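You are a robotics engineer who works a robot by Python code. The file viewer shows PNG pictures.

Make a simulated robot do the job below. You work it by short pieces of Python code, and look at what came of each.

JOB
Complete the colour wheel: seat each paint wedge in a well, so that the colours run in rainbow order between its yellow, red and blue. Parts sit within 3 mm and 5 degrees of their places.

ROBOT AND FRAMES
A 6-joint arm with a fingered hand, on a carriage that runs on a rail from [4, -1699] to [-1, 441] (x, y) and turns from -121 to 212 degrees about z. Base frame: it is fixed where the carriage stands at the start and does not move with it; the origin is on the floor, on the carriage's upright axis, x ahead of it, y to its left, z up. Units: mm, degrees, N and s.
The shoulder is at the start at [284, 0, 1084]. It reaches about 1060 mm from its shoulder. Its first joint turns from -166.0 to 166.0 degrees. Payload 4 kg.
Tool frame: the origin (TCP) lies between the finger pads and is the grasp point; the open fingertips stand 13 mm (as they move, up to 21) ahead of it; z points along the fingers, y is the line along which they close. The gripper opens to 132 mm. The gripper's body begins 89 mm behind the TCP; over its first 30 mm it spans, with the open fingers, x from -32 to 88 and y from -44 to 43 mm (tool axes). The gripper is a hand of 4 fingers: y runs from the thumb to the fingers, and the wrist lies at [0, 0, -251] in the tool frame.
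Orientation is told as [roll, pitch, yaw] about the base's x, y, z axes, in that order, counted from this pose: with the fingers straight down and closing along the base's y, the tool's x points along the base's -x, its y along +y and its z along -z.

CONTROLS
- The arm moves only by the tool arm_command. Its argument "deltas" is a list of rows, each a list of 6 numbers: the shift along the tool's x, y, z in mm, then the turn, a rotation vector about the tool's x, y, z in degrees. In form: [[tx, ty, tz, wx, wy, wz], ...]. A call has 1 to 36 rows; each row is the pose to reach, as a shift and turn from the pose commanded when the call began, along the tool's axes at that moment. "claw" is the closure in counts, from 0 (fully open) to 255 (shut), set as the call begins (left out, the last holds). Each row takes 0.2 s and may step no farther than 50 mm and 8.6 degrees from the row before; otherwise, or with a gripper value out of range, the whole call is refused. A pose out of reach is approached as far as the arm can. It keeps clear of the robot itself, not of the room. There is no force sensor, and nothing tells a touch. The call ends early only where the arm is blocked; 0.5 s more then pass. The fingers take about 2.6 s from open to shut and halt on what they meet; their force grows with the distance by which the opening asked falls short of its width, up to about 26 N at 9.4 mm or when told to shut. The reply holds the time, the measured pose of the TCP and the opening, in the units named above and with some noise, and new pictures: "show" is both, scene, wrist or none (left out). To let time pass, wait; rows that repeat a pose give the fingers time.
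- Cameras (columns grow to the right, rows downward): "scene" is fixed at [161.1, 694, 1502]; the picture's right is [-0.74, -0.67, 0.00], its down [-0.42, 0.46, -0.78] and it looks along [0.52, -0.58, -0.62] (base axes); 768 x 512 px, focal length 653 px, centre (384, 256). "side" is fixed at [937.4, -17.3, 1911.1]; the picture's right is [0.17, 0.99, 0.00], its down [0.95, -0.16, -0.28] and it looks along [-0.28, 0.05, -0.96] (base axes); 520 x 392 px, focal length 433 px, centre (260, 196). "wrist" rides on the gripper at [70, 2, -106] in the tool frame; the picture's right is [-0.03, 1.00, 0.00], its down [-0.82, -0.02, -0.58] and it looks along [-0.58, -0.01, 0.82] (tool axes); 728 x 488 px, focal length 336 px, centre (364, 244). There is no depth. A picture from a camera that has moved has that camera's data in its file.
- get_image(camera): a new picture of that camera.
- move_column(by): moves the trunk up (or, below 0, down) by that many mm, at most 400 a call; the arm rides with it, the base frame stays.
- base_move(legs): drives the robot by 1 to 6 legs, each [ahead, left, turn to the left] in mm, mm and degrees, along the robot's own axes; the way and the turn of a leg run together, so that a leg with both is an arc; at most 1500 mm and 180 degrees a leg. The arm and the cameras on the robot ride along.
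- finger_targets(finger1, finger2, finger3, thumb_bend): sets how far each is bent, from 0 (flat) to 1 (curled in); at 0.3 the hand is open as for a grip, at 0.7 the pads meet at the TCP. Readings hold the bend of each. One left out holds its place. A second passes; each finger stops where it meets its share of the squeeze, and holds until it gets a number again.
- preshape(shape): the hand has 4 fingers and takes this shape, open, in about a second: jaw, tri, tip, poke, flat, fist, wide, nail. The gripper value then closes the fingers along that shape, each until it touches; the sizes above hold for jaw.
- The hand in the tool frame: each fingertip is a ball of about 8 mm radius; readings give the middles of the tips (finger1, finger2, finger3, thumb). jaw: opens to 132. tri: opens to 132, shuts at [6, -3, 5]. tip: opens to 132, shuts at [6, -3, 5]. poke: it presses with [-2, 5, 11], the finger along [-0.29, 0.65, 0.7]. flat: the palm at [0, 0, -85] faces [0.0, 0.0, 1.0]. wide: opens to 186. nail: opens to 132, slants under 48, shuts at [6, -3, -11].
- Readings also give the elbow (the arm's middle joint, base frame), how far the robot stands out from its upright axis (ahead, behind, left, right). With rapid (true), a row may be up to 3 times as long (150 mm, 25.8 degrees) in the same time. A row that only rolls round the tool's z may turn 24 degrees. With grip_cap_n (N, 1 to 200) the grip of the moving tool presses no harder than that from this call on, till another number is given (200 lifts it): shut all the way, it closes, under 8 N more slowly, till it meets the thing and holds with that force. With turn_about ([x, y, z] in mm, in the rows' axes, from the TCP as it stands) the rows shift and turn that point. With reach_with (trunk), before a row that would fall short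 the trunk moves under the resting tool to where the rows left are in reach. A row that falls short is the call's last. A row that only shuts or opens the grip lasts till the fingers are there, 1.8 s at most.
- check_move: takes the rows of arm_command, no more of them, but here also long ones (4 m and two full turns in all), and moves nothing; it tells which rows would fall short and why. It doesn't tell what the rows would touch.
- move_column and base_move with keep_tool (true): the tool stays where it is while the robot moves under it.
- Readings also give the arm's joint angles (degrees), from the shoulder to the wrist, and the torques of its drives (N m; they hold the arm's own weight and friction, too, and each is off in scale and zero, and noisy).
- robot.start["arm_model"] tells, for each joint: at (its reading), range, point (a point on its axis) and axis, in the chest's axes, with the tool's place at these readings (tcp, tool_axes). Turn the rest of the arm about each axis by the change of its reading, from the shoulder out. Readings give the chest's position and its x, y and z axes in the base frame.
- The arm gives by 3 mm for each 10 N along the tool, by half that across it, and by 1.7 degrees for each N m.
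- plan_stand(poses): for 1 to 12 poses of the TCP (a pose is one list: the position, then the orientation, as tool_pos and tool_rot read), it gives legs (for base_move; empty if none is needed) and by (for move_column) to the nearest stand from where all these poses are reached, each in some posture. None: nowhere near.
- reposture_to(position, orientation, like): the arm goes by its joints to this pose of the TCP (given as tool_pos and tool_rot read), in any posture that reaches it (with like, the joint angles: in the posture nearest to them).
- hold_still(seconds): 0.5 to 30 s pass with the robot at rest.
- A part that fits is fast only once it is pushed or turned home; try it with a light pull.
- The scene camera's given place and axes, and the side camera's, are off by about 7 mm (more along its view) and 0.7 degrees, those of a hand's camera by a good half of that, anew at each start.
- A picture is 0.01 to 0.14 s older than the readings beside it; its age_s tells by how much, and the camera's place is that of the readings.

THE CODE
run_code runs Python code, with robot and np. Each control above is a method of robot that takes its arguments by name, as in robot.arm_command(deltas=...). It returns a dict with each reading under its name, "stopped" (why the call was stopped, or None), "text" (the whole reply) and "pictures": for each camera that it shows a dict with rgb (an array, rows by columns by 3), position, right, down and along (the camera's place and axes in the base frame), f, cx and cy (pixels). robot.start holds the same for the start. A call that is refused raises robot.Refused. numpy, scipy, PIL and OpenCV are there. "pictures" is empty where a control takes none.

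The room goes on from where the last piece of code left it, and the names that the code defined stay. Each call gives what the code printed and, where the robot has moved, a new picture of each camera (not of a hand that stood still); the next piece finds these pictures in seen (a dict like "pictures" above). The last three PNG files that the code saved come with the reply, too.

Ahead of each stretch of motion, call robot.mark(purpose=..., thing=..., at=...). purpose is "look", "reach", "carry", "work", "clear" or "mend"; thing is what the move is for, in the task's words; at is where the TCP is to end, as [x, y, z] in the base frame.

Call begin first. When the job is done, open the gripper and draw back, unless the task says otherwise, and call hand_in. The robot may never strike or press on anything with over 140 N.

Request:
begin()

```text
The code runs in /workdir/runs/start0.
time: 0.0
tool_pos: [522.1, -340.5, 1132.4]
tool_rot: [0.0, 0.0, 0.0]
opening: 131.7
shape: jaw
bend: [0.3, 0.3, 0.3, 0.3]
fingertips: [[18.8, 73.6, 5.1], [-17.2, 73.5, 5.0], [-18.2, -74.6, 5.4], [18.5, -73.8, 5.8]]
joint angles: [55.0, 2.5, 0.0, 112.6, 0.0, 64.9, -145.0]
joint torques: [0.47, -12.47, -0.21, -8.63, -0.04, -0.02, -0.09]
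elbow: [316.8, -47.6, 1506.9]
trunk travel left (down, up): [-400.0, 228.0]
robot x, y, heading: [-2.9, 0.4, 0.3]
stands out: [580.0, 300.0, 671.0, 1929.0]
chest position: [283.9, -1.3, 1084.2]
chest axes: [[1.0, 0.0, 0.0], [0.0, 1.0, 0.0], [0.0, 0.0, 1.0]]
at 0 s; pictures: scene, wrist, side
```

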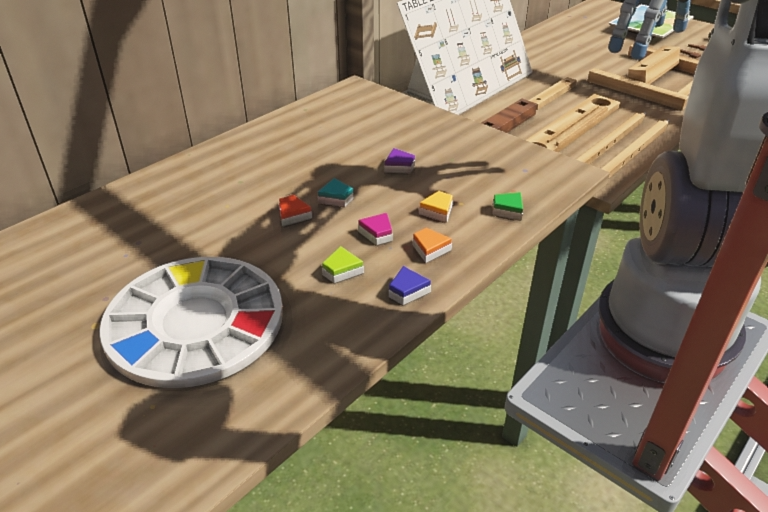

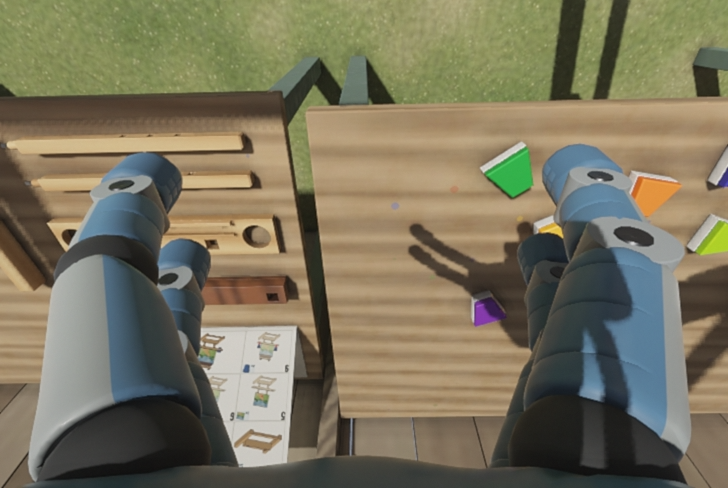

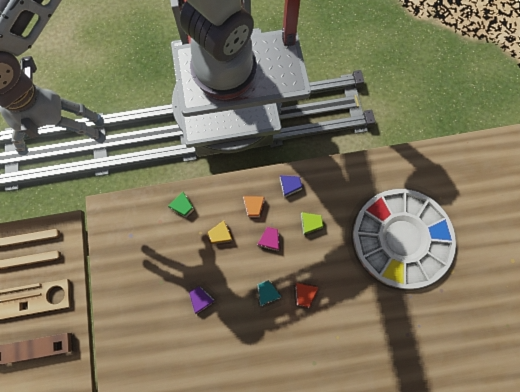

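```python
from PIL import Image
import cv2
S=robot.start
for k,v in S.items():
    if k!='pictures': print(k,':',v)
for k,p in S['pictures'].items():
    print(k,{a:b for a,b in p.items() if a!='rgb'},p['rgb'].shape)
def crop(p,box,s,name):
    im=Image.fromarray(p['rgb'] if isinstance(p,dict) else p).crop(box)
    im=im.resize((int(im.width*s),int(im.height*s)),Image.BICUBIC); im.save(name); return im
crop(S['pictures']['scene'],(85,240,305,400),5,'a.png')
crop(S['pictures']['scene'],(260,130,540,320),4,'b.png')
crop(S['pictures']['side'],(150,160,470,330),4,'c.png')
```

```text
stopped : None
text : time: 0.0
tool_pos: [522.1, -340.5, 1132.4]
tool_rot: [0.0, 0.0, 0.0]
opening: 131.7
shape: jaw
bend: [0.3, 0.3, 0.3, 0.3]
fingertips: [[18.8, 73.6, 5.1], [-17.2, 73.5, 5.0], [-18.2, -74.6, 5.4], [18.5, -73.8, 5.8]]
joint angles: [55.0, 2.5, 0.0, 112.6, 0.0, 64.9, -145.0]
joint torques: [0.47, -12.47, -0.21, -8.63, -0.04, -0.02, -0.09]
elbow: [316.8, -47.6, 1506.9]
trunk travel left (down, up): [-400.0, 228.0]
robot x, y, heading: [-2.9, 0.4, 0.3]
stands out: [580.0, 300.0, 671.0, 1929.0]
chest position: [283.9, -1.3, 1084.2]
chest axes: [[1.0, 0.0, 0.0], [0.0, 1.0, 0.0], [0.0, 0.0, 1.0]]
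time : 0.0
tool_pos : [522.1, -340.5, 1132.4]
tool_rot : [0.0, 0.0, 0.0]
opening : 131.7
shape : jaw
bend : [0.3, 0.3, 0.3, 0.3]
fingertips : [[18.8, 73.6, 5.1], [-17.2, 73.5, 5.0], [-18.2, -74.6, 5.4], [18.5, -73.8, 5.8]]
joint angles : [55.0, 2.5, 0.0, 112.6, 0.0, 64.9, -145.0]
joint torques : [0.47, -12.47, -0.21, -8.63, -0.04, -0.02, -0.09]
elbow : [316.8, -47.6, 1506.9]
trunk travel left (down, up) : [-400.0, 228.0]
robot x, y, heading : [-2.9, 0.4, 0.3]
stands out : [580.0, 300.0, 671.0, 1929.0]
chest position : [283.9, -1.3, 1084.2]
chest axes : [[1.0, 0.0, 0.0], [0.0, 1.0, 0.0], [0.0, 0.0, 1.0]]
arm_model : {'at': [55.02, 2.5, 0.0, 112.61, 0.0, 64.89, -145.02], 'range': [[-164.0, 164.0], [-84.0, 118.0], [0.0, 0.0], [2.0, 147.0], [-164.0, 164.0], [-115.0, 115.0], [-172.0, 172.0]], 'point': [[0.0, 0.0, -162.5], [0.0, 0.0, 0.0], [3.2, -4.5, 127.1], [33.5, -47.9, 421.9], [105.7, -151.1, 407.1], [238.5, -340.8, 298.6], [238.5, -340.8, 228.6]], 'axis': [[0.0, 0.0, -1.0], [0.8193, 0.5734, 0.0], [0.0, 0.0, 0.0], [0.8193, 0.5734, 0.0], [0.5192, -0.7419, -0.4243], [0.8193, 0.5734, -0.0001], [0.0, -0.0001, -1.0]], 'slides': [False, False, False, False, False, False, False], 'tcp': [238.5, -340.8, 47.3], 'tool_axes': [[-1.0, 0.0, 0.0], [0.0, 1.0, -0.0001], [0.0, -0.0001, -1.0]]}
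scene {'position': array([ 161.1,  694. , 1502. ]), 'right': array([-0.7438, -0.6684,  0.    ]), 'down': array([-0.4167,  0.4637, -0.7819]), 'along': array([ 0.5226, -0.5816, -0.6234]), 'f': 652.9, 'cx': 384.0, 'cy': 256.0, 'age_s': 0.05} (512, 768, 3)
wrist {'position': array([ 451.8, -338.3, 1236.9]), 'right': array([ 0.0246,  0.9997, -0.0011]), 'down': array([ 0.8164, -0.0194,  0.5773]), 'along': array([ 0.5771, -0.0151, -0.8165]), 'f': 335.5, 'cx': 364.0, 'cy': 244.0, 'age_s': 0.038} (488, 728, 3)
side {'position': array([ 937.4,  -17.3, 1911.1]), 'right': array([0.1654, 0.9862, 0.    ]), 'down': array([ 0.9469, -0.1588, -0.2797]), 'along': array([-0.2759,  0.0463, -0.9601]), 'f': 433.3, 'cx': 260.0, 'cy': 196.0, 'age_s': 0.038} (392, 520, 3)
at 0 s; pictures: a.png, b.png, c.png
```

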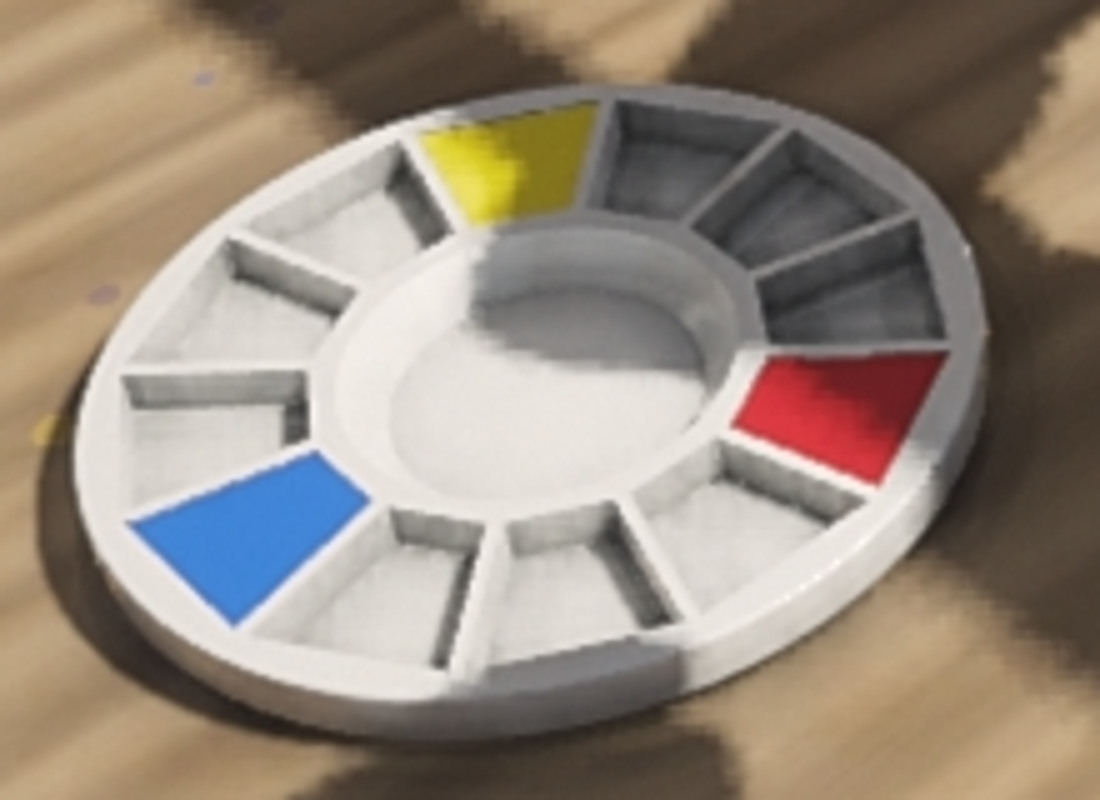

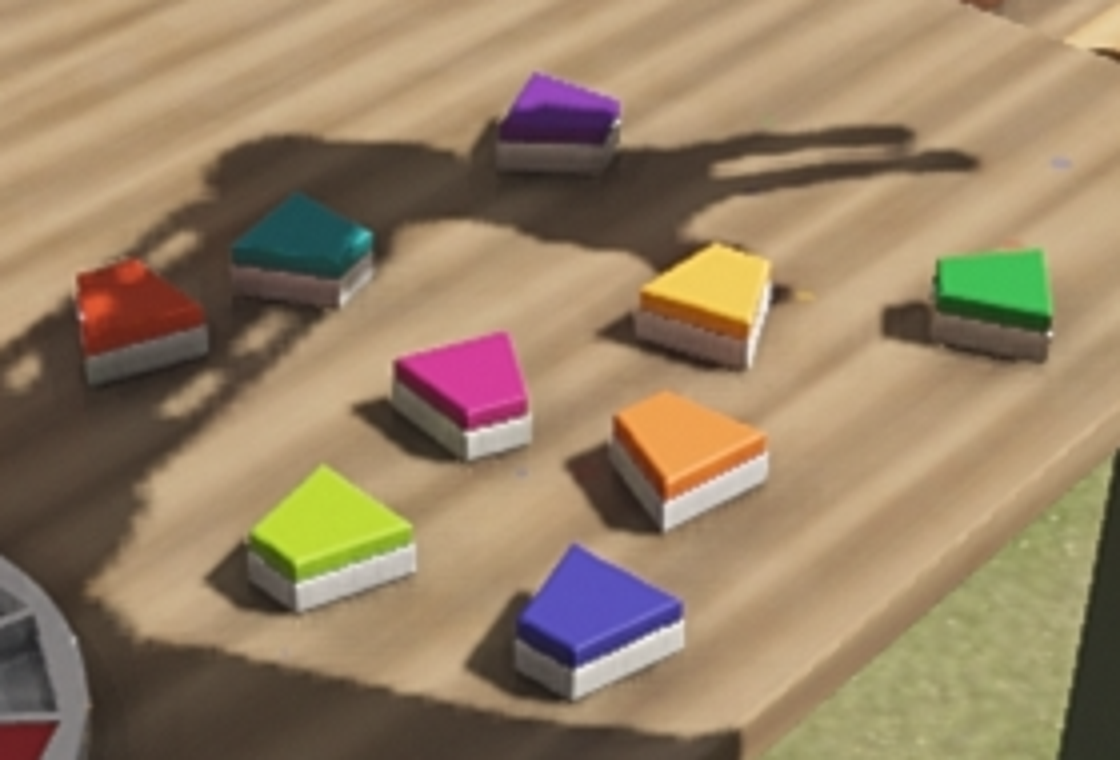

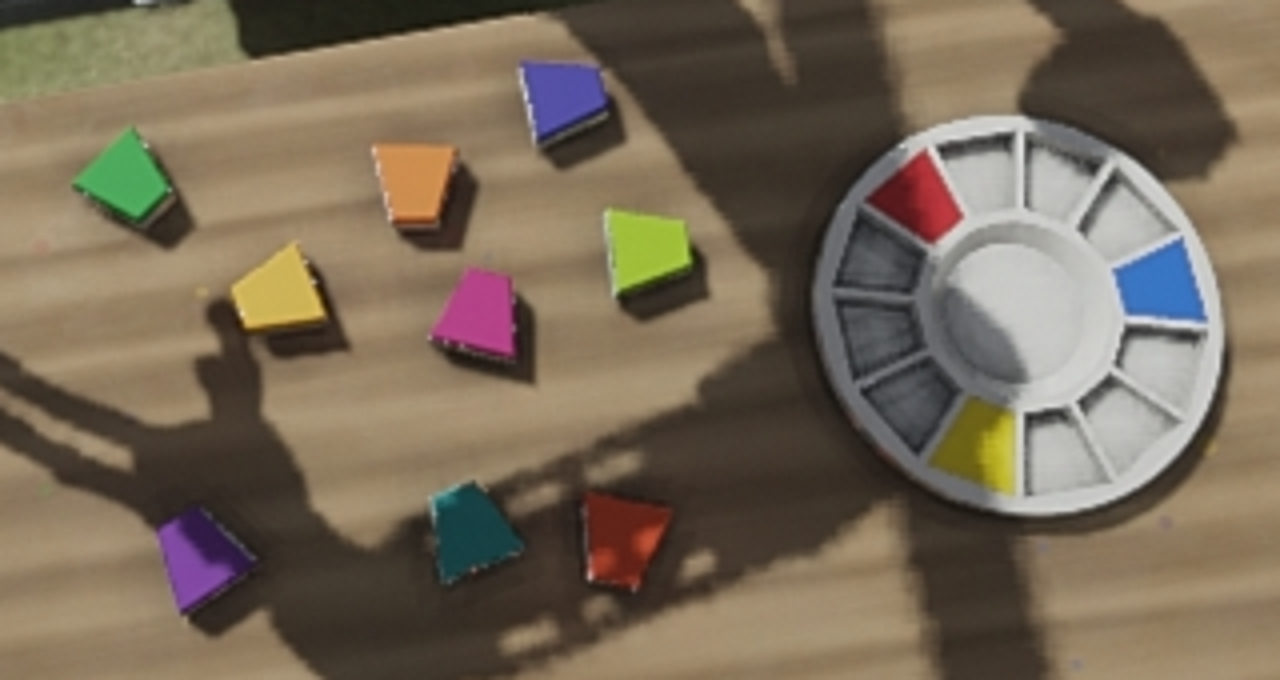

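```python
def grab(cam,n=6):
    ps=[]
    for i in range(n):
        r=robot.get_image(camera=cam)
        p=r['pictures'][cam] if 'pictures' in r else r
        ps.append(p)
    q=dict(ps[-1]); q['rgb']=np.mean([p['rgb'].astype(float) for p in ps],0).round().astype(np.uint8)
    for k in ['position','right','down','along']: q[k]=np.mean([p[k] for p in ps],0)
    return q
P0={c:grab(c,8) for c in ['scene','side','wrist']}
def ray(p,uv):
    d=np.array(p['along'])+np.array(p['right'])*(uv[0]-p['cx'])/p['f']+np.array(p['down'])*(uv[1]-p['cy'])/p['f']
    return np.array(p['position'],float),d/np.linalg.norm(d)
def onz(p,uv,z):
    o,d=ray(p,uv); return o+d*(z-o[2])/d[2]
def proj(p,X):
    X=np.asarray(X,float)-p['position']; z=X@p['along']
    return np.stack([p['cx']+p['f']*(X@p['right'])/z,p['cy']+p['f']*(X@p['down'])/z],-1)
def tri(obs):
    A=np.zeros((3,3));b=np.zeros(3)
    for p,uv in obs:
        o,d=ray(p,uv);M=np.eye(3)-np.outer(d,d);A+=M;b+=M@o
    X=np.linalg.solve(A,b)
    return X,[np.linalg.norm(np.cross(X-ray(p,uv)[0],ray(p,uv)[1])) for p,uv in obs]
sc,sd,wr=P0['scene'],P0['side'],P0['wrist']
a=lambda x,y:(85+x/5,240+y/5); b=lambda x,y:(260+x/4,130+y/4); c=lambda x,y:(150+x/4,160+y/4)
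for n,u,v in [('blue o1',a(128,523),c(1205,320)),('blue o2',a(234,627),c(1182,238)),('blue i1',a(317,450),c(1124,312)),('blue i2',a(371,497),c(1113,271)),
 ('red o1',a(948,352),c(868,200)),('red o2',a(880,486),c(926,149)),('yel',a(418,135),c(1012,495)),('yel',a(600,100),c(930,468)),
 ('lime',b(323,465),c(616,296)),('lime',b(414,526),c(607,209)),('lime',b(296,562),c(686,219)),('lime',b(250,535),c(692,262)),
 ('green',b(1043,249),c(75,184)),('green',b(1052,316),c(132,128)),('pur',b(535,73),c(182,612))]:
    print(n,*[np.round(t,1) for t in tri([(sc,u),(sd,v)])])
crop(wr,(440,120,728,340),4,'a.png')
```

```text
blue o1 [828.9 481.1 868.8] [8.2 8.2]
blue o2 [776.9 482.  867.7] [7.9 7.9]
blue i1 [816. 433. 869.] [7.6 7.6]
blue i2 [790.1 433.1 868.9] [7.4 7.4]
red o1 [720.8 293.4 868.3] [5.5 5.5]
red o2 [694.9 338.4 866.7] [6.6 6.6]
yel [911.4 337.6 868.7] [7.7 7.7]
yel [886.9 291.5 868.4] [5.4 5.4]
lime [755.  127.1 869.6] [5.7 5.7]
lime [700.8 131.9 870.9] [5.7 5.7]
lime [716.1 179.  873.6] [6.5 6.5]
lime [742.7 177.6 871.2] [6.5 6.5]
green [ 629.2 -192.8  871.7] [3. 3.]
green [ 598.8 -153.7  869.9] [3.5 3.5]
pur [ 895.5 -157.8  874.4] [4.2 4.2]
at 0 s; pictures: a.png
```

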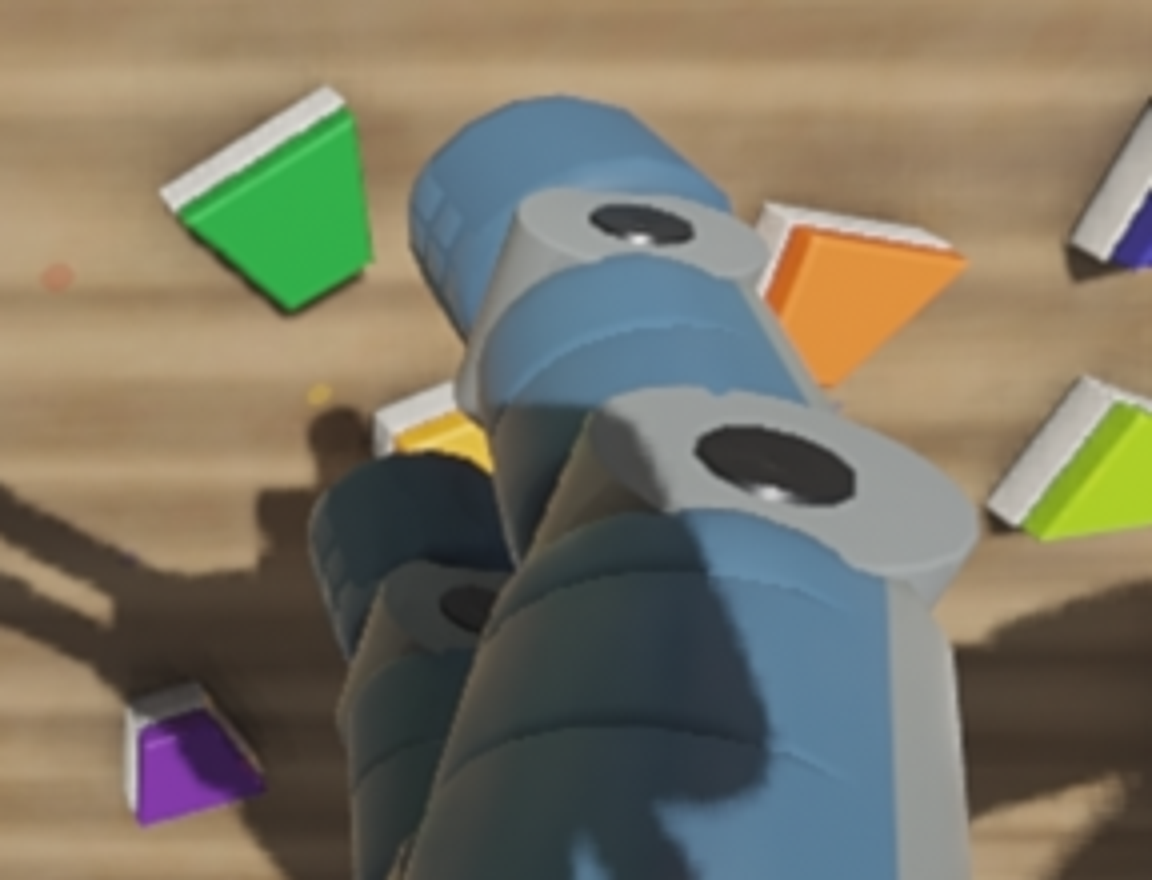

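```python
crop(sc,(310,200,460,312),8,'a.png')
crop(sd,(345,182,465,296),9,'b.png')
crop(sd,(0,60,130,170),8,'c.png')
```

```text
at 0 s; pictures: a.png, b.png, c.png
```

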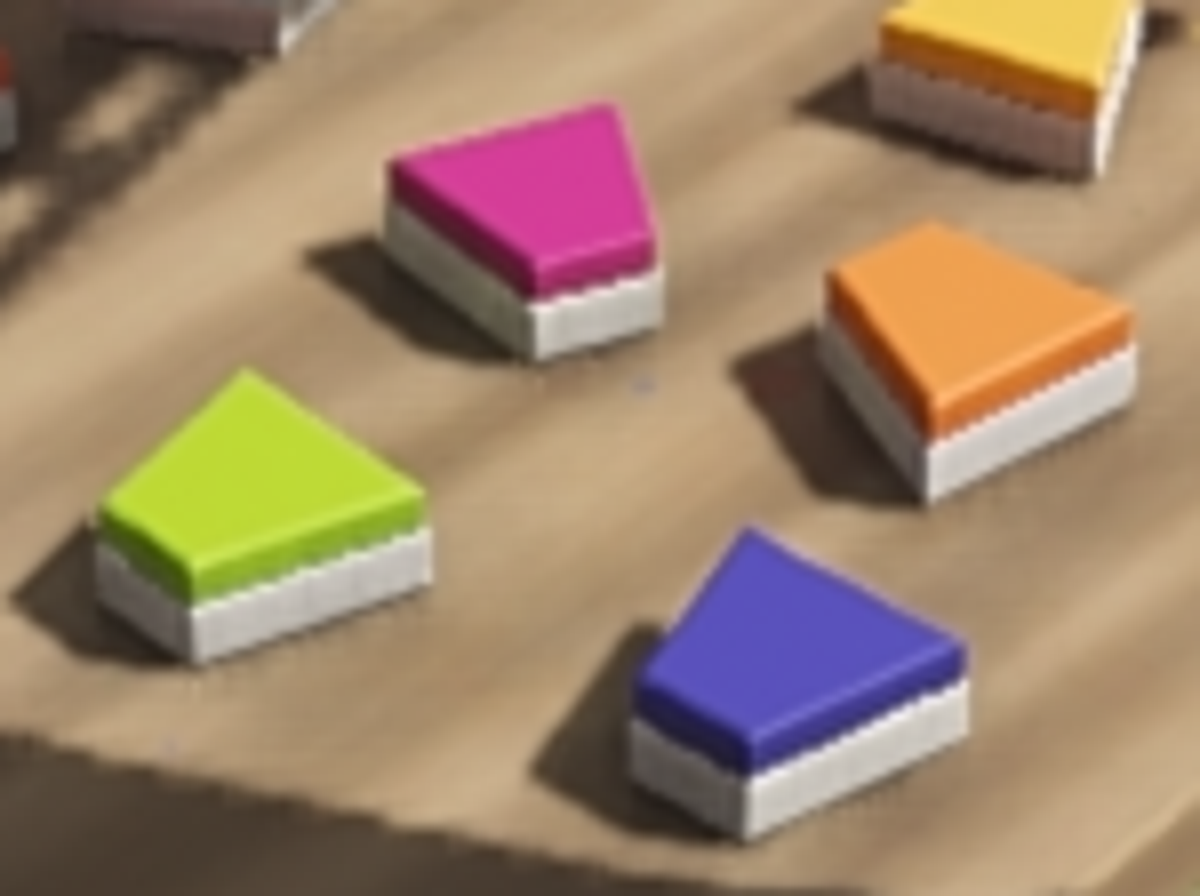

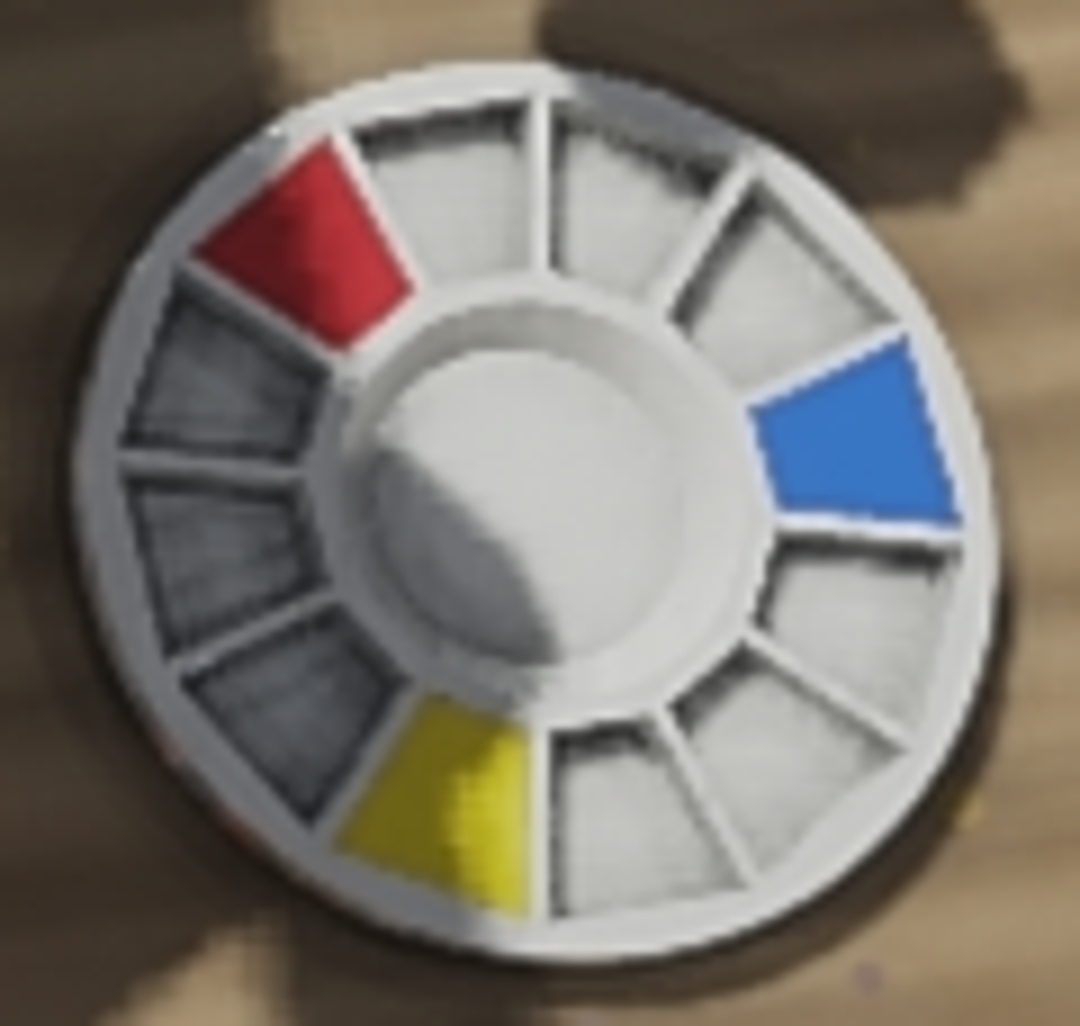

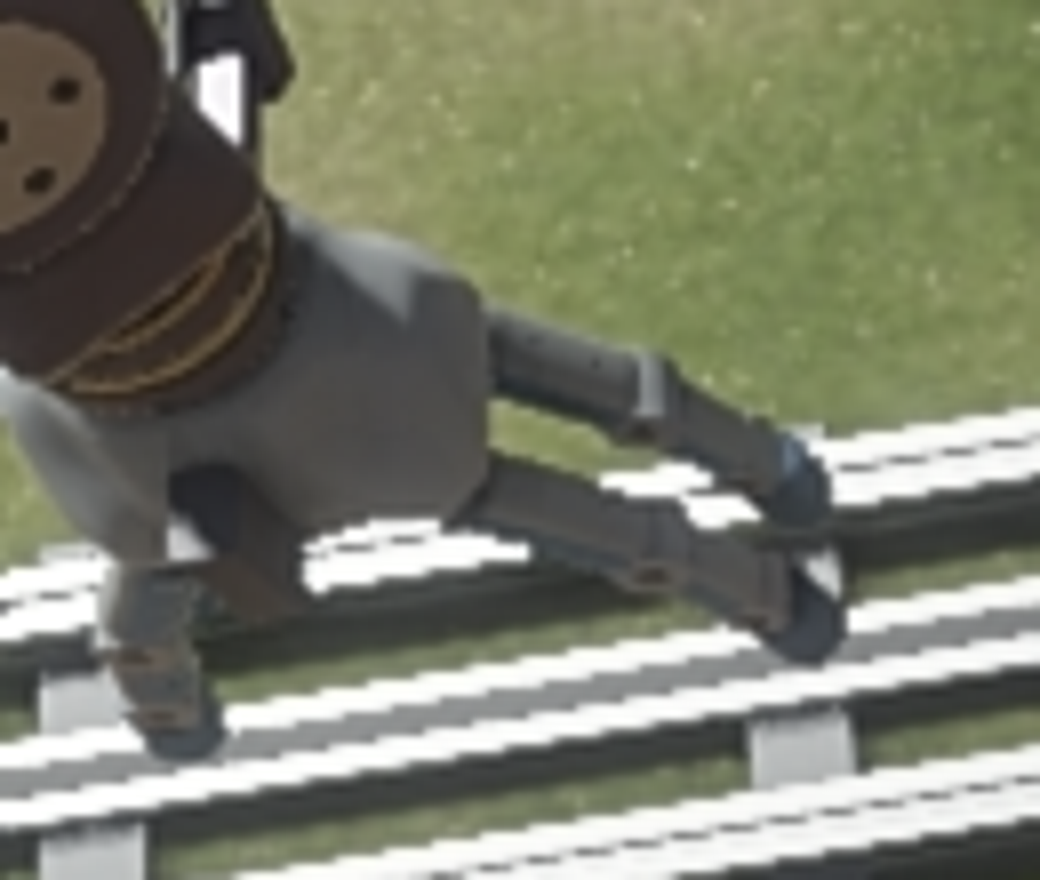

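```python
lib=r'''
import numpy as np, cv2
from PIL import Image, ImageDraw
from scipy.spatial.transform import Rotation as Rot
from scipy.optimize import least_squares
from scipy.ndimage import map_coordinates, gaussian_filter1d
def camR(p):
    M=np.stack([p['right'],p['down'],p['along']],1); U,_,V=np.linalg.svd(M); return U@V
def corr(p,d):
    R=camR(p); R2=R@Rot.from_rotvec(np.radians(d[3:6])).as_matrix()
    q=dict(p); q['position']=np.array(p['position'])+R@np.array(d[:3]); q['right'],q['down'],q['along']=R2.T; return q
def trap(u0,u1,w0,w1,z):
    # ccw: outer right, outer left, inner left, inner right
    return np.array([[u1,-w1,z],[u1,w1,z],[u0,w0,z],[u0,-w0,z]],float)
def place(P,x,y,th,z=0):
    c,s=np.cos(np.radians(th)),np.sin(np.radians(th))
    return P@np.array([[c,s,0],[-s,c,0],[0,0,1]])+np.array([x,y,z])
T15=np.tan(np.radians(15))
def wedge_rings(V):
    L,wm,hb,H,e,sl=V['wd']
    e2=e*np.sqrt(1+sl*sl)
    b=trap(-L/2,L/2,wm-sl*L/2,wm+sl*L/2,0); m=b+[0,0,hb]
    l=L/2-e
    m2=trap(-l,l,wm-e2-sl*l,wm-e2+sl*l,hb); t=m2+[0,0,H-hb]
    return np.stack([b,m,m2,t])
def well_ring(V,k,dz=0):
    x,y,th,z=V['wheel']; r0,r1,hw,R=V['wg'][:4]
    g=hw/np.cos(np.radians(15))
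    return place(trap(r0,r1,r0*T15-g,r1*T15-g,dz),x,y,th+30*k,z)
'''
open('lib.py','w').write(lib); exec(lib)
r=[robot.get_image(camera='wrist') for i in range(4)]
print(r[0].keys())
for q in r:
    p=q['pictures']['wrist'] if 'pictures' in q else q
    print(p['position'],p['along'],q.get('tool_pos'),q.get('tool_rot'),q.get('time'))
names=['lime','green','teal','indigo','purple','magenta','redor','orange','amber']
# top corners in side picture: outer right, outer left, inner left, inner right (any ccw start fixed below)
sidec={'lime':[(616,296),(607,209),(686,219),(692,262)],'green':[(75,184),(132,128),(172,187),(138,222)],
'teal':[(523,548),(445,584),(431,498),(474,482)],'indigo':[(539,142),(522,62),(598,65),(608,105)],
'purple':[(256,560),(182,612),(158,528),(200,506)],'magenta':[(515,358),(432,338),(468,269),(512,274)],
'redor':[(587,492),(672,508),(636,588),(590,580)],'orange':[(373,145),(457,147),(437,222),(392,222)],'amber':[(296,243),(326,320),(246,330),(232,290)]}
V={'zt':np.array([850.]),'wd':np.array([48,19.5,13,22,0.8,T15]),'wheel':np.array([803,380,89,868.]),'wg':np.array([53,101,2,115.]),
   'scene':np.zeros(6),'side':np.zeros(6),'wrist':np.zeros(6)}
for n in names:
    X=np.array([onz(sd,c(*u),871) for u in sidec[n]])
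    o,i=X[:2].mean(0),X[2:].mean(0); m=(o+i)/2
    V[n]=np.array([m[0],m[1],np.degrees(np.arctan2(*(o-i)[1::-1]))]); print(n,V[n].round(1),np.linalg.norm(o-i).round(1),np.linalg.norm(X[0]-X[1]).round(1),np.linalg.norm(X[2]-X[3]).round(1))
```

```text
dict_keys(['stopped', 'text', 'taken', 'pictures'])
[ 451.8 -338.3 1236.9] [ 0.5771 -0.0151 -0.8165] None None None
[ 451.8 -338.3 1236.9] [ 0.5771 -0.0151 -0.8165] None None None
[ 451.8 -338.3 1236.9] [ 0.5771 -0.0151 -0.8165] None None None
[ 451.8 -338.3 1236.9] [ 0.5771 -0.0151 -0.8165] None None None
lime [724.5 149.4 -90.7] 48.5 54.8 27.2
green [ 629.6 -161.4 -142.5] 45.8 49.5 30.0
teal [872.7  10.4  13.3] 47.3 50.0 27.1
indigo [618.9 117.2 -85.9] 47.3 53.8 27.2
purple [ 859.9 -147.2   22.9] 46.6 51.2 27.3
magenta [746.1  40.6 -21.9] 48.3 51.5 27.1
redor [895.4  97.4 157.5] 49.3 50.7 27.0
orange [661.3  13.1 170.4] 48.8 52.5 27.8
amber [716.8 -82.2 102.7] 46.9 51.6 26.3
at 0 s; pictures: none, as the robot has not moved
```

```python
lib2=r'''
COL={'lime':(180,220,50),'green':(45,175,70),'teal':(20,130,135),'indigo':(85,75,185),'purple':(130,50,170),'magenta':(212,55,150),'redor':(225,75,40),'orange':(240,150,70),'amber':(240,200,80)}
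def camof(V,im):
    d=V[im['cam']]
    q=corr(im['p'],d)
    if 'dk' in im and im['dk'] in V: q=corr(q,V[im['dk']])
    return q
def objpts(V,o):
    # all model vertices of object o -> (N,3)
    if o=='wheel':
        return np.concatenate([well_ring(V,k) for k in range(12)]+[well_ring(V,k,-V['wg'][4]) if len(V['wg'])>4 else well_ring(V,k) for k in range(12)]+[circ(V)])
    v=V[o]
    R=wedge_rings(V).reshape(-1,3)
    if len(v)==3: return place(R,v[0],v[1],v[2],V['zt'][0])
    if len(v)==4: return place(R,v[0],v[1],v[2],v[3])
    return place(R@Rot.from_rotvec(np.radians([v[4],v[5],0])).as_matrix().T,v[0],v[1],v[2],v[3])
def circ(V):
    x,y,th,z=V['wheel']; a=np.radians(np.arange(72)*5.); R=V['wg'][3]
    return np.stack([x+R*np.cos(a),y+R*np.sin(a),z+0*a],1)
def edges_of(V,o,q,im):
    P=objpts(V,o); C=q['position']; E=[]
    if o=='wheel':
        for k in im.get('wells',range(12)):
            for j in range(4):
                E.append((4*k+j,4*k+(j+1)%4,1.0 if k%4==0 else 0.6,'fix' if k%4==0 else 'well'))
        return P,E
    vis=[]
    for j in range(4):
        A,B=P[j],P[(j+1)%4]; n=np.cross(B-A,P[4+j]-A); n/=np.linalg.norm(n); d=C-(A+B)/2
        vis.append(n@d/np.linalg.norm(d))
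    for j in range(4):
        k=(j+1)%4
        if vis[j]>0.15:
            if not im.get('nobottom',{}).get(o): E.append((j,k,0.7,'bot'))
            E.append((8+j,8+k,1.0,'mid'))
        elif vis[j]<-0.08: E.append((12+j,12+k,1.0,'top'))
        if vis[j]*vis[j-1]<0 and not im.get('nobottom',{}).get(o): E.append((j,4+j,0.7,'vert'))
    return P,E
def chroma(c):
    c=np.asarray(c,float)+8; return c/c.sum(-1,keepdims=True)
def measure(V,im,o,rng=2.5,step=2.0):
    q=camof(V,im); P,E=edges_of(V,o,q,im); U=proj(q,P); I=im['p']['rgb'].astype(float); h,w=I.shape[:2]
    out=[]; ss=np.arange(-rng-1.5,rng+1.51,0.25)
    if (((P-q['position'])@q['along'])<20).any(): return out
    for i,j,wt,kind in E:
        d=U[j]-U[i]; l=np.linalg.norm(d)
        if l<5: continue
        t=d/l; n=np.array([-t[1],t[0]]); N=int(np.clip(l*0.7/step,2,10))
        for s in np.linspace(0.18,0.82,N):
            u=proj(q,P[i]*(1-s)+P[j]*s)
            if not(rng+3<u[0]<w-rng-3 and rng+3<u[1]<h-rng-3): continue
            if 'mask' in im and im['mask'][int(u[1]),int(u[0])]: continue
            pts=u+ss[:,None,None]*n+np.array([-1,0,1.])[None,:,None]*t
            prof=np.stack([map_coordinates(I[...,ch],[pts[...,1]-.5,pts[...,0]-.5],order=1,mode='nearest').mean(1) for ch in range(3)],1)
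            g=gaussian_filter1d(prof,2.0,axis=0,order=1)*4
            if kind in('top','mid','fix'):
                gc=g-g.mean(1,keepdims=True); m=np.linalg.norm(gc,axis=1)+ (0.35*np.linalg.norm(g,axis=1))
            else: m=np.linalg.norm(g,axis=1)
            m2=m*np.exp(-0.5*(ss/(rng*1.2))**2); m2[np.abs(ss)>rng]=0
            k=m2.argmax()
            while 0<k<len(ss)-1 and m[k+1]>m[k]: k+=1
            while 0<k<len(ss)-1 and m[k-1]>m[k]: k-=1
            if abs(ss[k])>rng or m[k]<9: continue
            off=ss[k]+0.25*0.5*(m[k-1]-m[k+1])/(m[k-1]-2*m[k]+m[k+1]-1e-9)
            out.append((i,j,s,n[0],n[1],*(u+off*n),wt*min(1,m[k]/25)))
    return out
def solve(V,ims,free,pri,iters=(3,2,1.5),extra=None,verbose=True):
    for rng in iters:
        obs=[]
        for im in ims:
            for o in im['objs']:
                m=measure(V,im,o,rng*im.get('rs',1))
                if len(m): obs.append((im,o,np.array(m)))
        x0=np.concatenate([V[k] for k in free]); idx=np.cumsum([0]+[len(V[k]) for k in free])
        def un(x):
            W=dict(V)
            for i,k in enumerate(free): W[k]=x[idx[i]:idx[i+1]]
            return W
        def eres(W):
            cams={};pts={};r=[]
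            for im,o,m in obs:
                if id(im) not in cams: cams[id(im)]=camof(W,im)
                if o not in pts: pts[o]=objpts(W,o)
                P=pts[o]; X=P[m[:,0].astype(int)]*(1-m[:,2:3])+P[m[:,1].astype(int)]*m[:,2:3]
                r.append(((proj(cams[id(im)],X)-m[:,5:7])*m[:,3:5]).sum(1))
            return r
        def f(x):
            W=un(x); r=[]
            for (im,o,m),e in zip(obs,eres(W)):
                e=e/im.get('sig',0.5); e=np.sign(e)*np.sqrt(np.log1p(e*e)+1e-12)
                r.append(e*m[:,7]*0.6)
            for k in free:
                if k in pri: r.append((W[k]-pri[k][0])/pri[k][1])
            if extra: r.append(extra(W))
            return np.concatenate(r)
        s=least_squares(f,x0,max_nfev=25,x_scale='jac'); V.update({k:v.copy() for k,v in un(s.x).items()})
    sd_=np.sqrt(np.abs(np.diag(np.linalg.pinv(s.jac.T@s.jac))))
    if verbose:
        for i,k in enumerate(free): print(k,V[k].round(2),'+-',sd_[idx[i]:idx[i+1]].round(2))
        e=eres(V); d={}
        for (im,o,m),ee in zip(obs,e): d.setdefault(im['name'],[]).append(ee)
        print({k:(len(np.concatenate(v)),round(float(np.median(np.abs(np.concatenate(v)))),2)) for k,v in d.items()})
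    return V
def overlay(V,im,box,s,name,objs=None):
    I=Image.fromarray(im['p']['rgb']).crop(box); I=I.resize((int(I.width*s),int(I.height*s)),Image.BICUBIC); D=ImageDraw.Draw(I)
    q=camof(V,im)
    for o in objs or im['objs']:
        P,E=edges_of(V,o,q,im); U=(proj(q,P)-box[:2])*s
        for i,j,_,kind in E: D.line([*U[i],*U[j]],fill=(0,255,255) if o!='teal' else (255,0,0),width=1)
    if name: I.save(name)
    return I
'''
open('lib2.py','w').write(lib2); exec(lib2)
# coarse point fit first
wv=lambda x,y:(440+x/4,120+y/4); b8=lambda x,y:(310+x/8,200+y/8); s9=lambda x,y:(345+x/9,182+y/9)
IM=[{'name':'sc0','cam':'scene','p':sc,'objs':names+['wheel']},{'name':'sd0','cam':'side','p':sd,'objs':names+['wheel']},
    {'name':'w0','cam':'wrist','p':wr,'objs':['green','purple']}]
pts=[]
for n in names:
    # choose ccw order by nearest
    for u in sidec[n]:
        X=onz(sd,c(*u),871); P=objpts(V,n)[12:]; pts.append((1,n,12+np.linalg.norm(P-X,axis=1).argmin(),c(*u)))
def near(imi,o,uv,cand):
    U=proj(camof(V,IM[imi]),objpts(V,o)[cand]); return U
print({n:proj(sc,objpts(V,n)[12:]).round(0).tolist() for n in ['lime','indigo','green','purple','orange','magenta']})
print({n:proj(wr,objpts(V,n)[12:]).round(0).tolist() for n in ['green','purple','orange','lime']})
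print(proj(sc,objpts(V,'wheel')[[0,1,2,3,16,17,18,19,32,33,34,35]]).round(0).tolist())
print(proj(sd,objpts(V,'wheel')[[0,1,2,3,16,17,18,19,32,33,34,35]]).round(0).tolist())
```

```text
{'lime': [[370.0, 259.0], [347.0, 246.0], [332.0, 263.0], [343.0, 270.0]], 'indigo': [[437.0, 278.0], [410.0, 265.0], [398.0, 284.0], [412.0, 291.0]], 'green': [[527.0, 208.0], [525.0, 192.0], [499.0, 194.0], [499.0, 202.0]], 'purple': [[399.0, 149.0], [391.0, 161.0], [416.0, 162.0], [420.0, 156.0]], 'orange': [[434.0, 249.0], [457.0, 237.0], [432.0, 227.0], [420.0, 233.0]], 'magenta': [[392.0, 212.0], [365.0, 220.0], [384.0, 233.0], [398.0, 229.0]]}
{'green': [[529.0, 158.0], [489.0, 184.0], [516.0, 205.0], [535.0, 194.0]], 'purple': [[479.0, 332.0], [510.0, 324.0], [496.0, 307.0], [480.0, 312.0]], 'orange': [[685.0, 192.0], [647.0, 187.0], [633.0, 221.0], [651.0, 223.0]], 'lime': [[728.0, 230.0], [706.0, 261.0], [746.0, 253.0], [758.0, 238.0]]}
[[117.0, 345.0], [137.0, 364.0], [164.0, 339.0], [155.0, 331.0], [254.0, 339.0], [267.0, 314.0], [232.0, 315.0], [224.0, 327.0], [205.0, 268.0], [171.0, 274.0], [181.0, 293.0], [199.0, 289.0]]
[[454.0, 242.0], [449.0, 222.0], [431.0, 230.0], [434.0, 239.0], [390.0, 200.0], [376.0, 212.0], [393.0, 224.0], [400.0, 218.0], [390.0, 273.0], [410.0, 280.0], [410.0, 260.0], [401.0, 256.0]]
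at 0 s; pictures: none, as the robot has not moved
```

```python
pts+= [(0,'lime',12,b8(426,487)),(0,'lime',13,b8(246,364)),(0,'lime',14,b8(98,510)),(0,'lime',15,b8(192,565)),(0,'lime',3,b8(195,667)),(0,'lime',0,b8(434,583)),(0,'lime',7,b8(193,606)),
 (0,'indigo',12,b8(967,644)),(0,'indigo',13,b8(748,522)),(0,'indigo',14,b8(634,682)),(0,'indigo',15,b8(748,738)),(0,'indigo',3,b8(747,843)),(0,'indigo',7,b8(749,778)),
 (0,'green',12,b(1052,316)),(0,'green',13,b(1043,249)),(0,'purple',12,b(535,73)),(0,'orange',12,b8(932,402)),(0,'orange',13,b8(1134,306)),(0,'orange',0,b8(928,506)),
 (2,'green',12,wv(352,118)),(2,'green',13,wv(184,220)),(2,'green',14,wv(288,313)),(2,'green',15,wv(374,262)),(2,'green',0,wv(328,84)),(2,'green',1,wv(158,193)),
 (2,'purple',12,wv(140,827)),(2,'purple',13,wv(268,790)),(2,'orange',12,wv(968,262)),(2,'orange',13,wv(808,232)),(2,'orange',1,wv(767,202)),(2,'lime',13,wv(1042,542)),(2,'lime',1,wv(987,506)),(2,'lime',0,wv(1087,375)),
 (0,'wheel',0,a(128,523)),(0,'wheel',1,a(234,627)),(0,'wheel',2,a(371,497)),(0,'wheel',3,a(317,450)),(0,'wheel',16,a(880,486)),(0,'wheel',17,a(948,352)),(0,'wheel',32,a(600,100)),(0,'wheel',33,a(418,135)),
 (1,'wheel',0,s9(962,526)),(1,'wheel',1,s9(907,335)),(1,'wheel',2,s9(750,410)),(1,'wheel',3,s9(778,510)),(1,'wheel',16,s9(330,135)),(1,'wheel',17,s9(190,250)),(1,'wheel',32,s9(332,848)),(1,'wheel',33,s9(527,918))]
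PRI={'scene':(np.zeros(6),np.array([5,5,8,.5,.5,.5])),'side':(np.zeros(6),np.array([5,5,8,.5,.5,.5])),'wrist':(np.zeros(6),np.array([2.5,2.5,4,.3,.3,.3])),
 'wd':(V['wd'].copy(),np.array([5,5,5,5,.5,.02])),'wg':(V['wg'].copy(),np.array([9,9,2,9.]))}
free=['zt','wd','wheel','wg','scene','side','wrist']+names
x0=np.concatenate([V[k] for k in free]); idx=np.cumsum([0]+[len(V[k]) for k in free])
def f(x):
    W={k:x[idx[i]:idx[i+1]] for i,k in enumerate(free)}
    r=[(proj(camof(W,IM[i]),objpts(W,o)[j])-np.array(u))/0.7 for i,o,j,u in pts]
    r+=[(W[k]-PRI[k][0])/PRI[k][1] for k in PRI]
    return np.concatenate(r)
s=least_squares(f,x0,loss='soft_l1'); V={k:s.x[idx[i]:idx[i+1]].copy() for i,k in enumerate(free)}
print({k:v.round(1).tolist() for k,v in V.items()})
m=np.zeros(wr['rgb'].shape[:2],np.uint8)
cv2.fillPoly(m,[np.array([wv(*u) for u in [(400,150),(560,80),(740,190),(790,250),(870,390),(1000,490),(1000,880),(300,880),(295,480),(450,400)]]).astype(np.int32)],1)
IM[2]['mask']=m; IM[2]['objs']=['green','purple','orange','lime','indigo','amber']
V=solve(V,IM,free,PRI)
overlay(V,IM[0],(260,130,540,320),4,'a.png');overlay(V,IM[0],(85,240,305,400),5,'b.png');overlay(V,IM[2],(440,120,728,340),4,'c.png')
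```

```text
{'zt': [840.1], 'wd': [50.1, 21.0, 15.0, 22.4, 1.0, 0.3], 'wheel': [802.5, 368.4, 89.2, 858.8], 'wg': [62.6, 111.6, 2.9, 115.0], 'scene': [4.4, 3.5, 3.9, -0.2, 0.3, 0.1], 'side': [0.8, -0.4, -3.1, -0.0, 0.0, 0.6], 'wrist': [0.2, 0.9, 0.0, -0.1, -0.0, 0.0], 'lime': [724.7, 152.0, -94.4], 'green': [625.1, -161.5, -143.8], 'teal': [872.9, 9.4, 12.8], 'indigo': [617.4, 120.2, -88.9], 'purple': [858.3, -150.1, 22.8], 'magenta': [745.3, 41.2, -22.6], 'redor': [896.9, 97.0, 157.9], 'orange': [659.0, 14.1, 168.9], 'amber': [714.2, -82.6, 101.8]}
zt [841.19] +- [4.23]
wd [48.94 20.77 13.61 23.57  1.21  0.27] +- [0.56 0.26 0.4  0.47 0.24 0.01]
wheel [802.15 369.48  89.37 860.15] +- [3.72 4.08 0.21 4.11]
wg [ 62.72 111.74   2.61 115.  ] +- [0.44 0.7  0.13 9.  ]
scene [ 4.32  3.48  3.53 -0.16  0.31  0.  ] +- [3.94 3.67 5.59 0.1  0.18 0.14]
side [ 0.44  1.98 -1.84  0.09  0.13  0.43] +- [3.94 4.3  4.89 0.25 0.21 0.22]
wrist [ 0.51  0.85 -1.16 -0.2   0.08  0.06] +- [2.38 2.28 3.34 0.18 0.2  0.17]
lime [725.   152.99 -94.83] +- [3.37 3.15 1.29]
green [ 624.95 -160.37 -143.89] +- [3.02 2.38 0.85]
teal [871.64  12.1   11.93] +- [3.93 3.04 2.42]
indigo [617.67 121.69 -88.4 ] +- [3.07 2.92 1.36]
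purple [ 859.56 -148.57   23.9 ] +- [3.94 2.78 1.4 ]
magenta [744.72  42.86 -23.46] +- [3.4  2.85 1.58]
redor [896.05  99.78 158.3 ] +- [3.99 3.23 1.85]
orange [658.73  16.15 169.21] +- [3.14 2.69 0.94]
amber [713.28 -79.99 102.21] +- [3.33 2.63 2.  ]
{'sc0': (746, 0.14), 'sd0': (370, 0.14), 'w0': (168, 0.08)}
at 0 s; pictures: a.png, b.png, c.png
```

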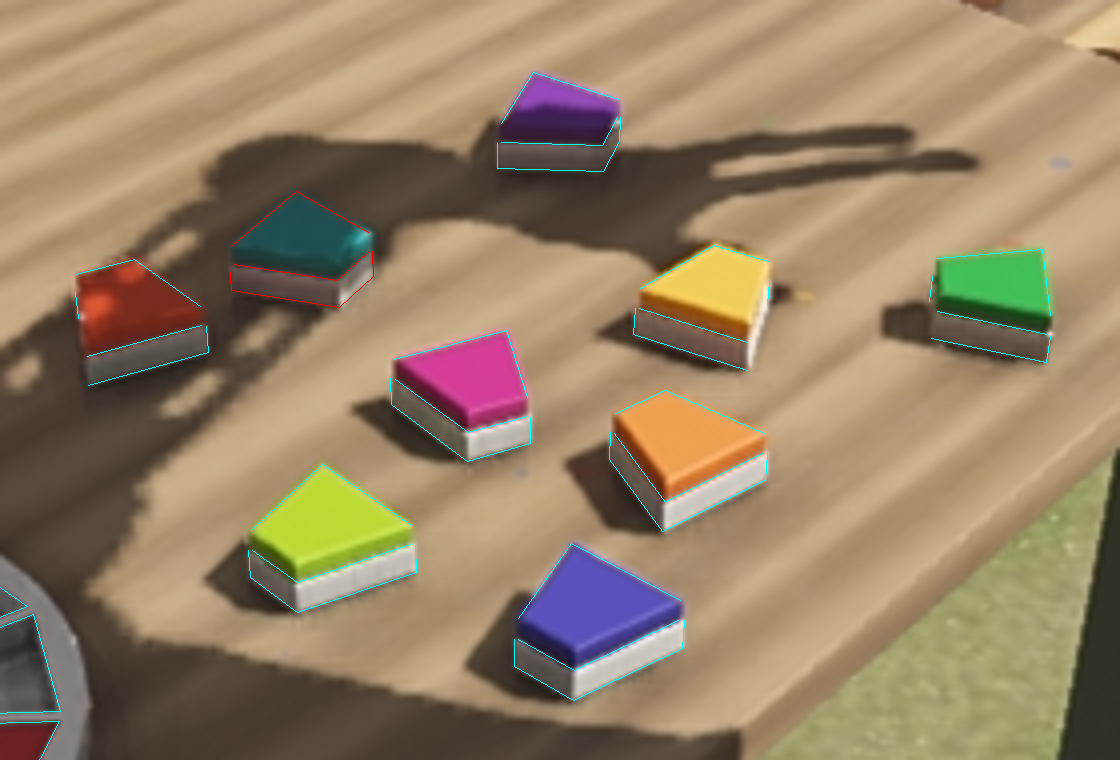

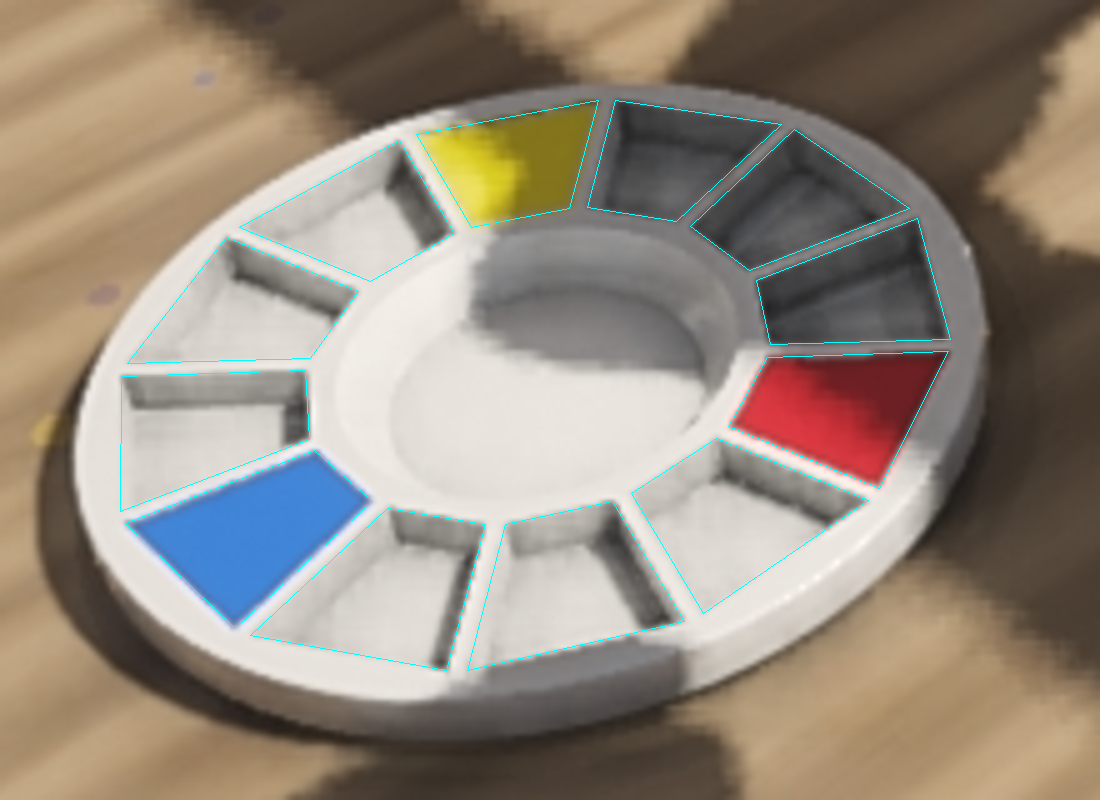

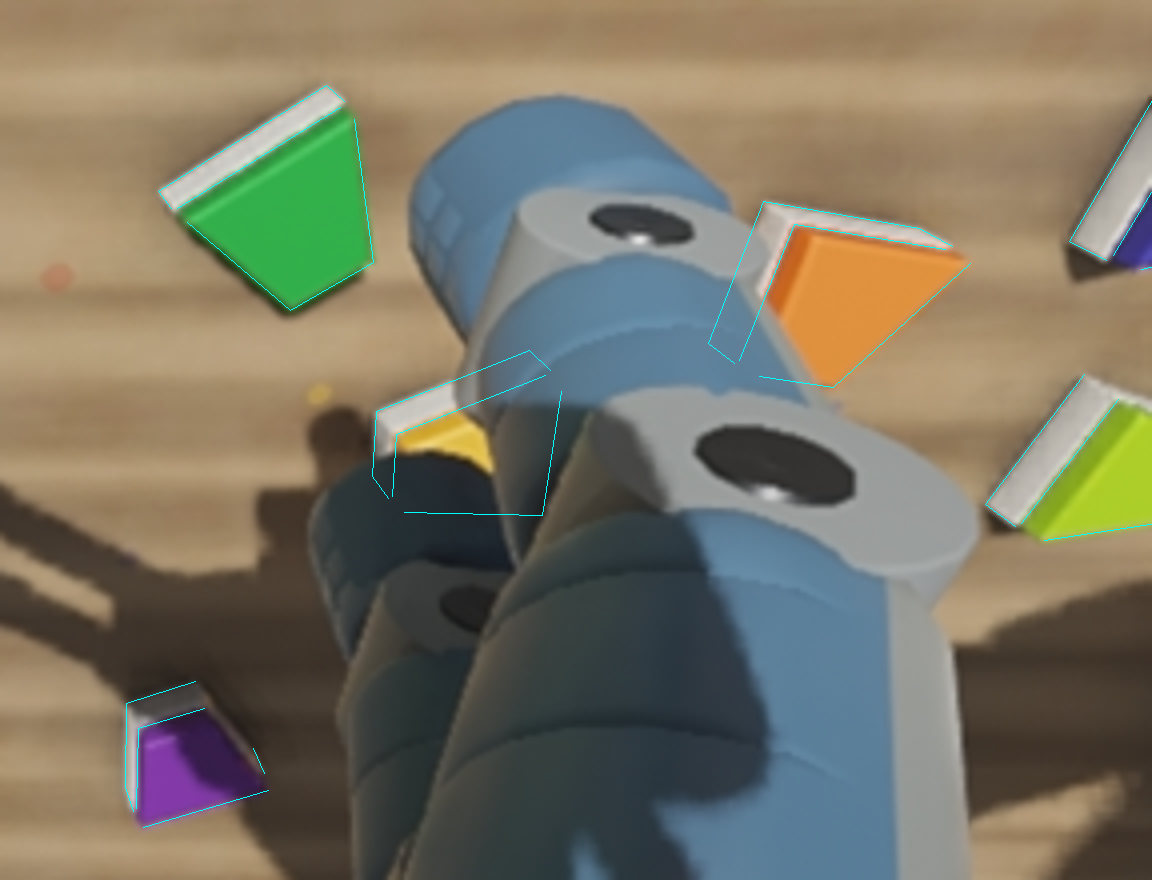

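```python
robot.mark(purpose='reach',thing='yellow-orange paint wedge',at=[713,-80,870])
r=robot.preshape(shape='tri'); print(r['text'])
```

```text
time: 0.9
tool_pos: [522.1, -340.5, 1132.4]
tool_rot: [0.0, 0.0, 0.0]
opening: 131.7
shape: tri
bend: [0.3, 0.3, 0.3, 0.3]
fingertips: [[18.8, 73.6, 5.1], [-17.2, 73.5, 5.0], [-18.2, -74.6, 5.4], [18.5, -73.8, 5.8]]
joint angles: [55.0, 2.5, 0.0, 112.6, 0.0, 64.9, -145.0]
joint torques: [0.18, -12.22, -0.09, -8.87, -0.02, 0.02, -0.06]
elbow: [316.8, -47.6, 1506.9]
trunk travel left (down, up): [-400.0, 228.0]
robot x, y, heading: [-2.9, 0.4, 0.3]
stands out: [580.0, 300.0, 671.0, 1929.0]
chest position: [283.9, -1.3, 1084.2]
chest axes: [[1.0, 0.0, 0.0], [0.0, 1.0, 0.0], [0.0, 0.0, 1.0]]
at 1 s; pictures: scene, wrist, side
```

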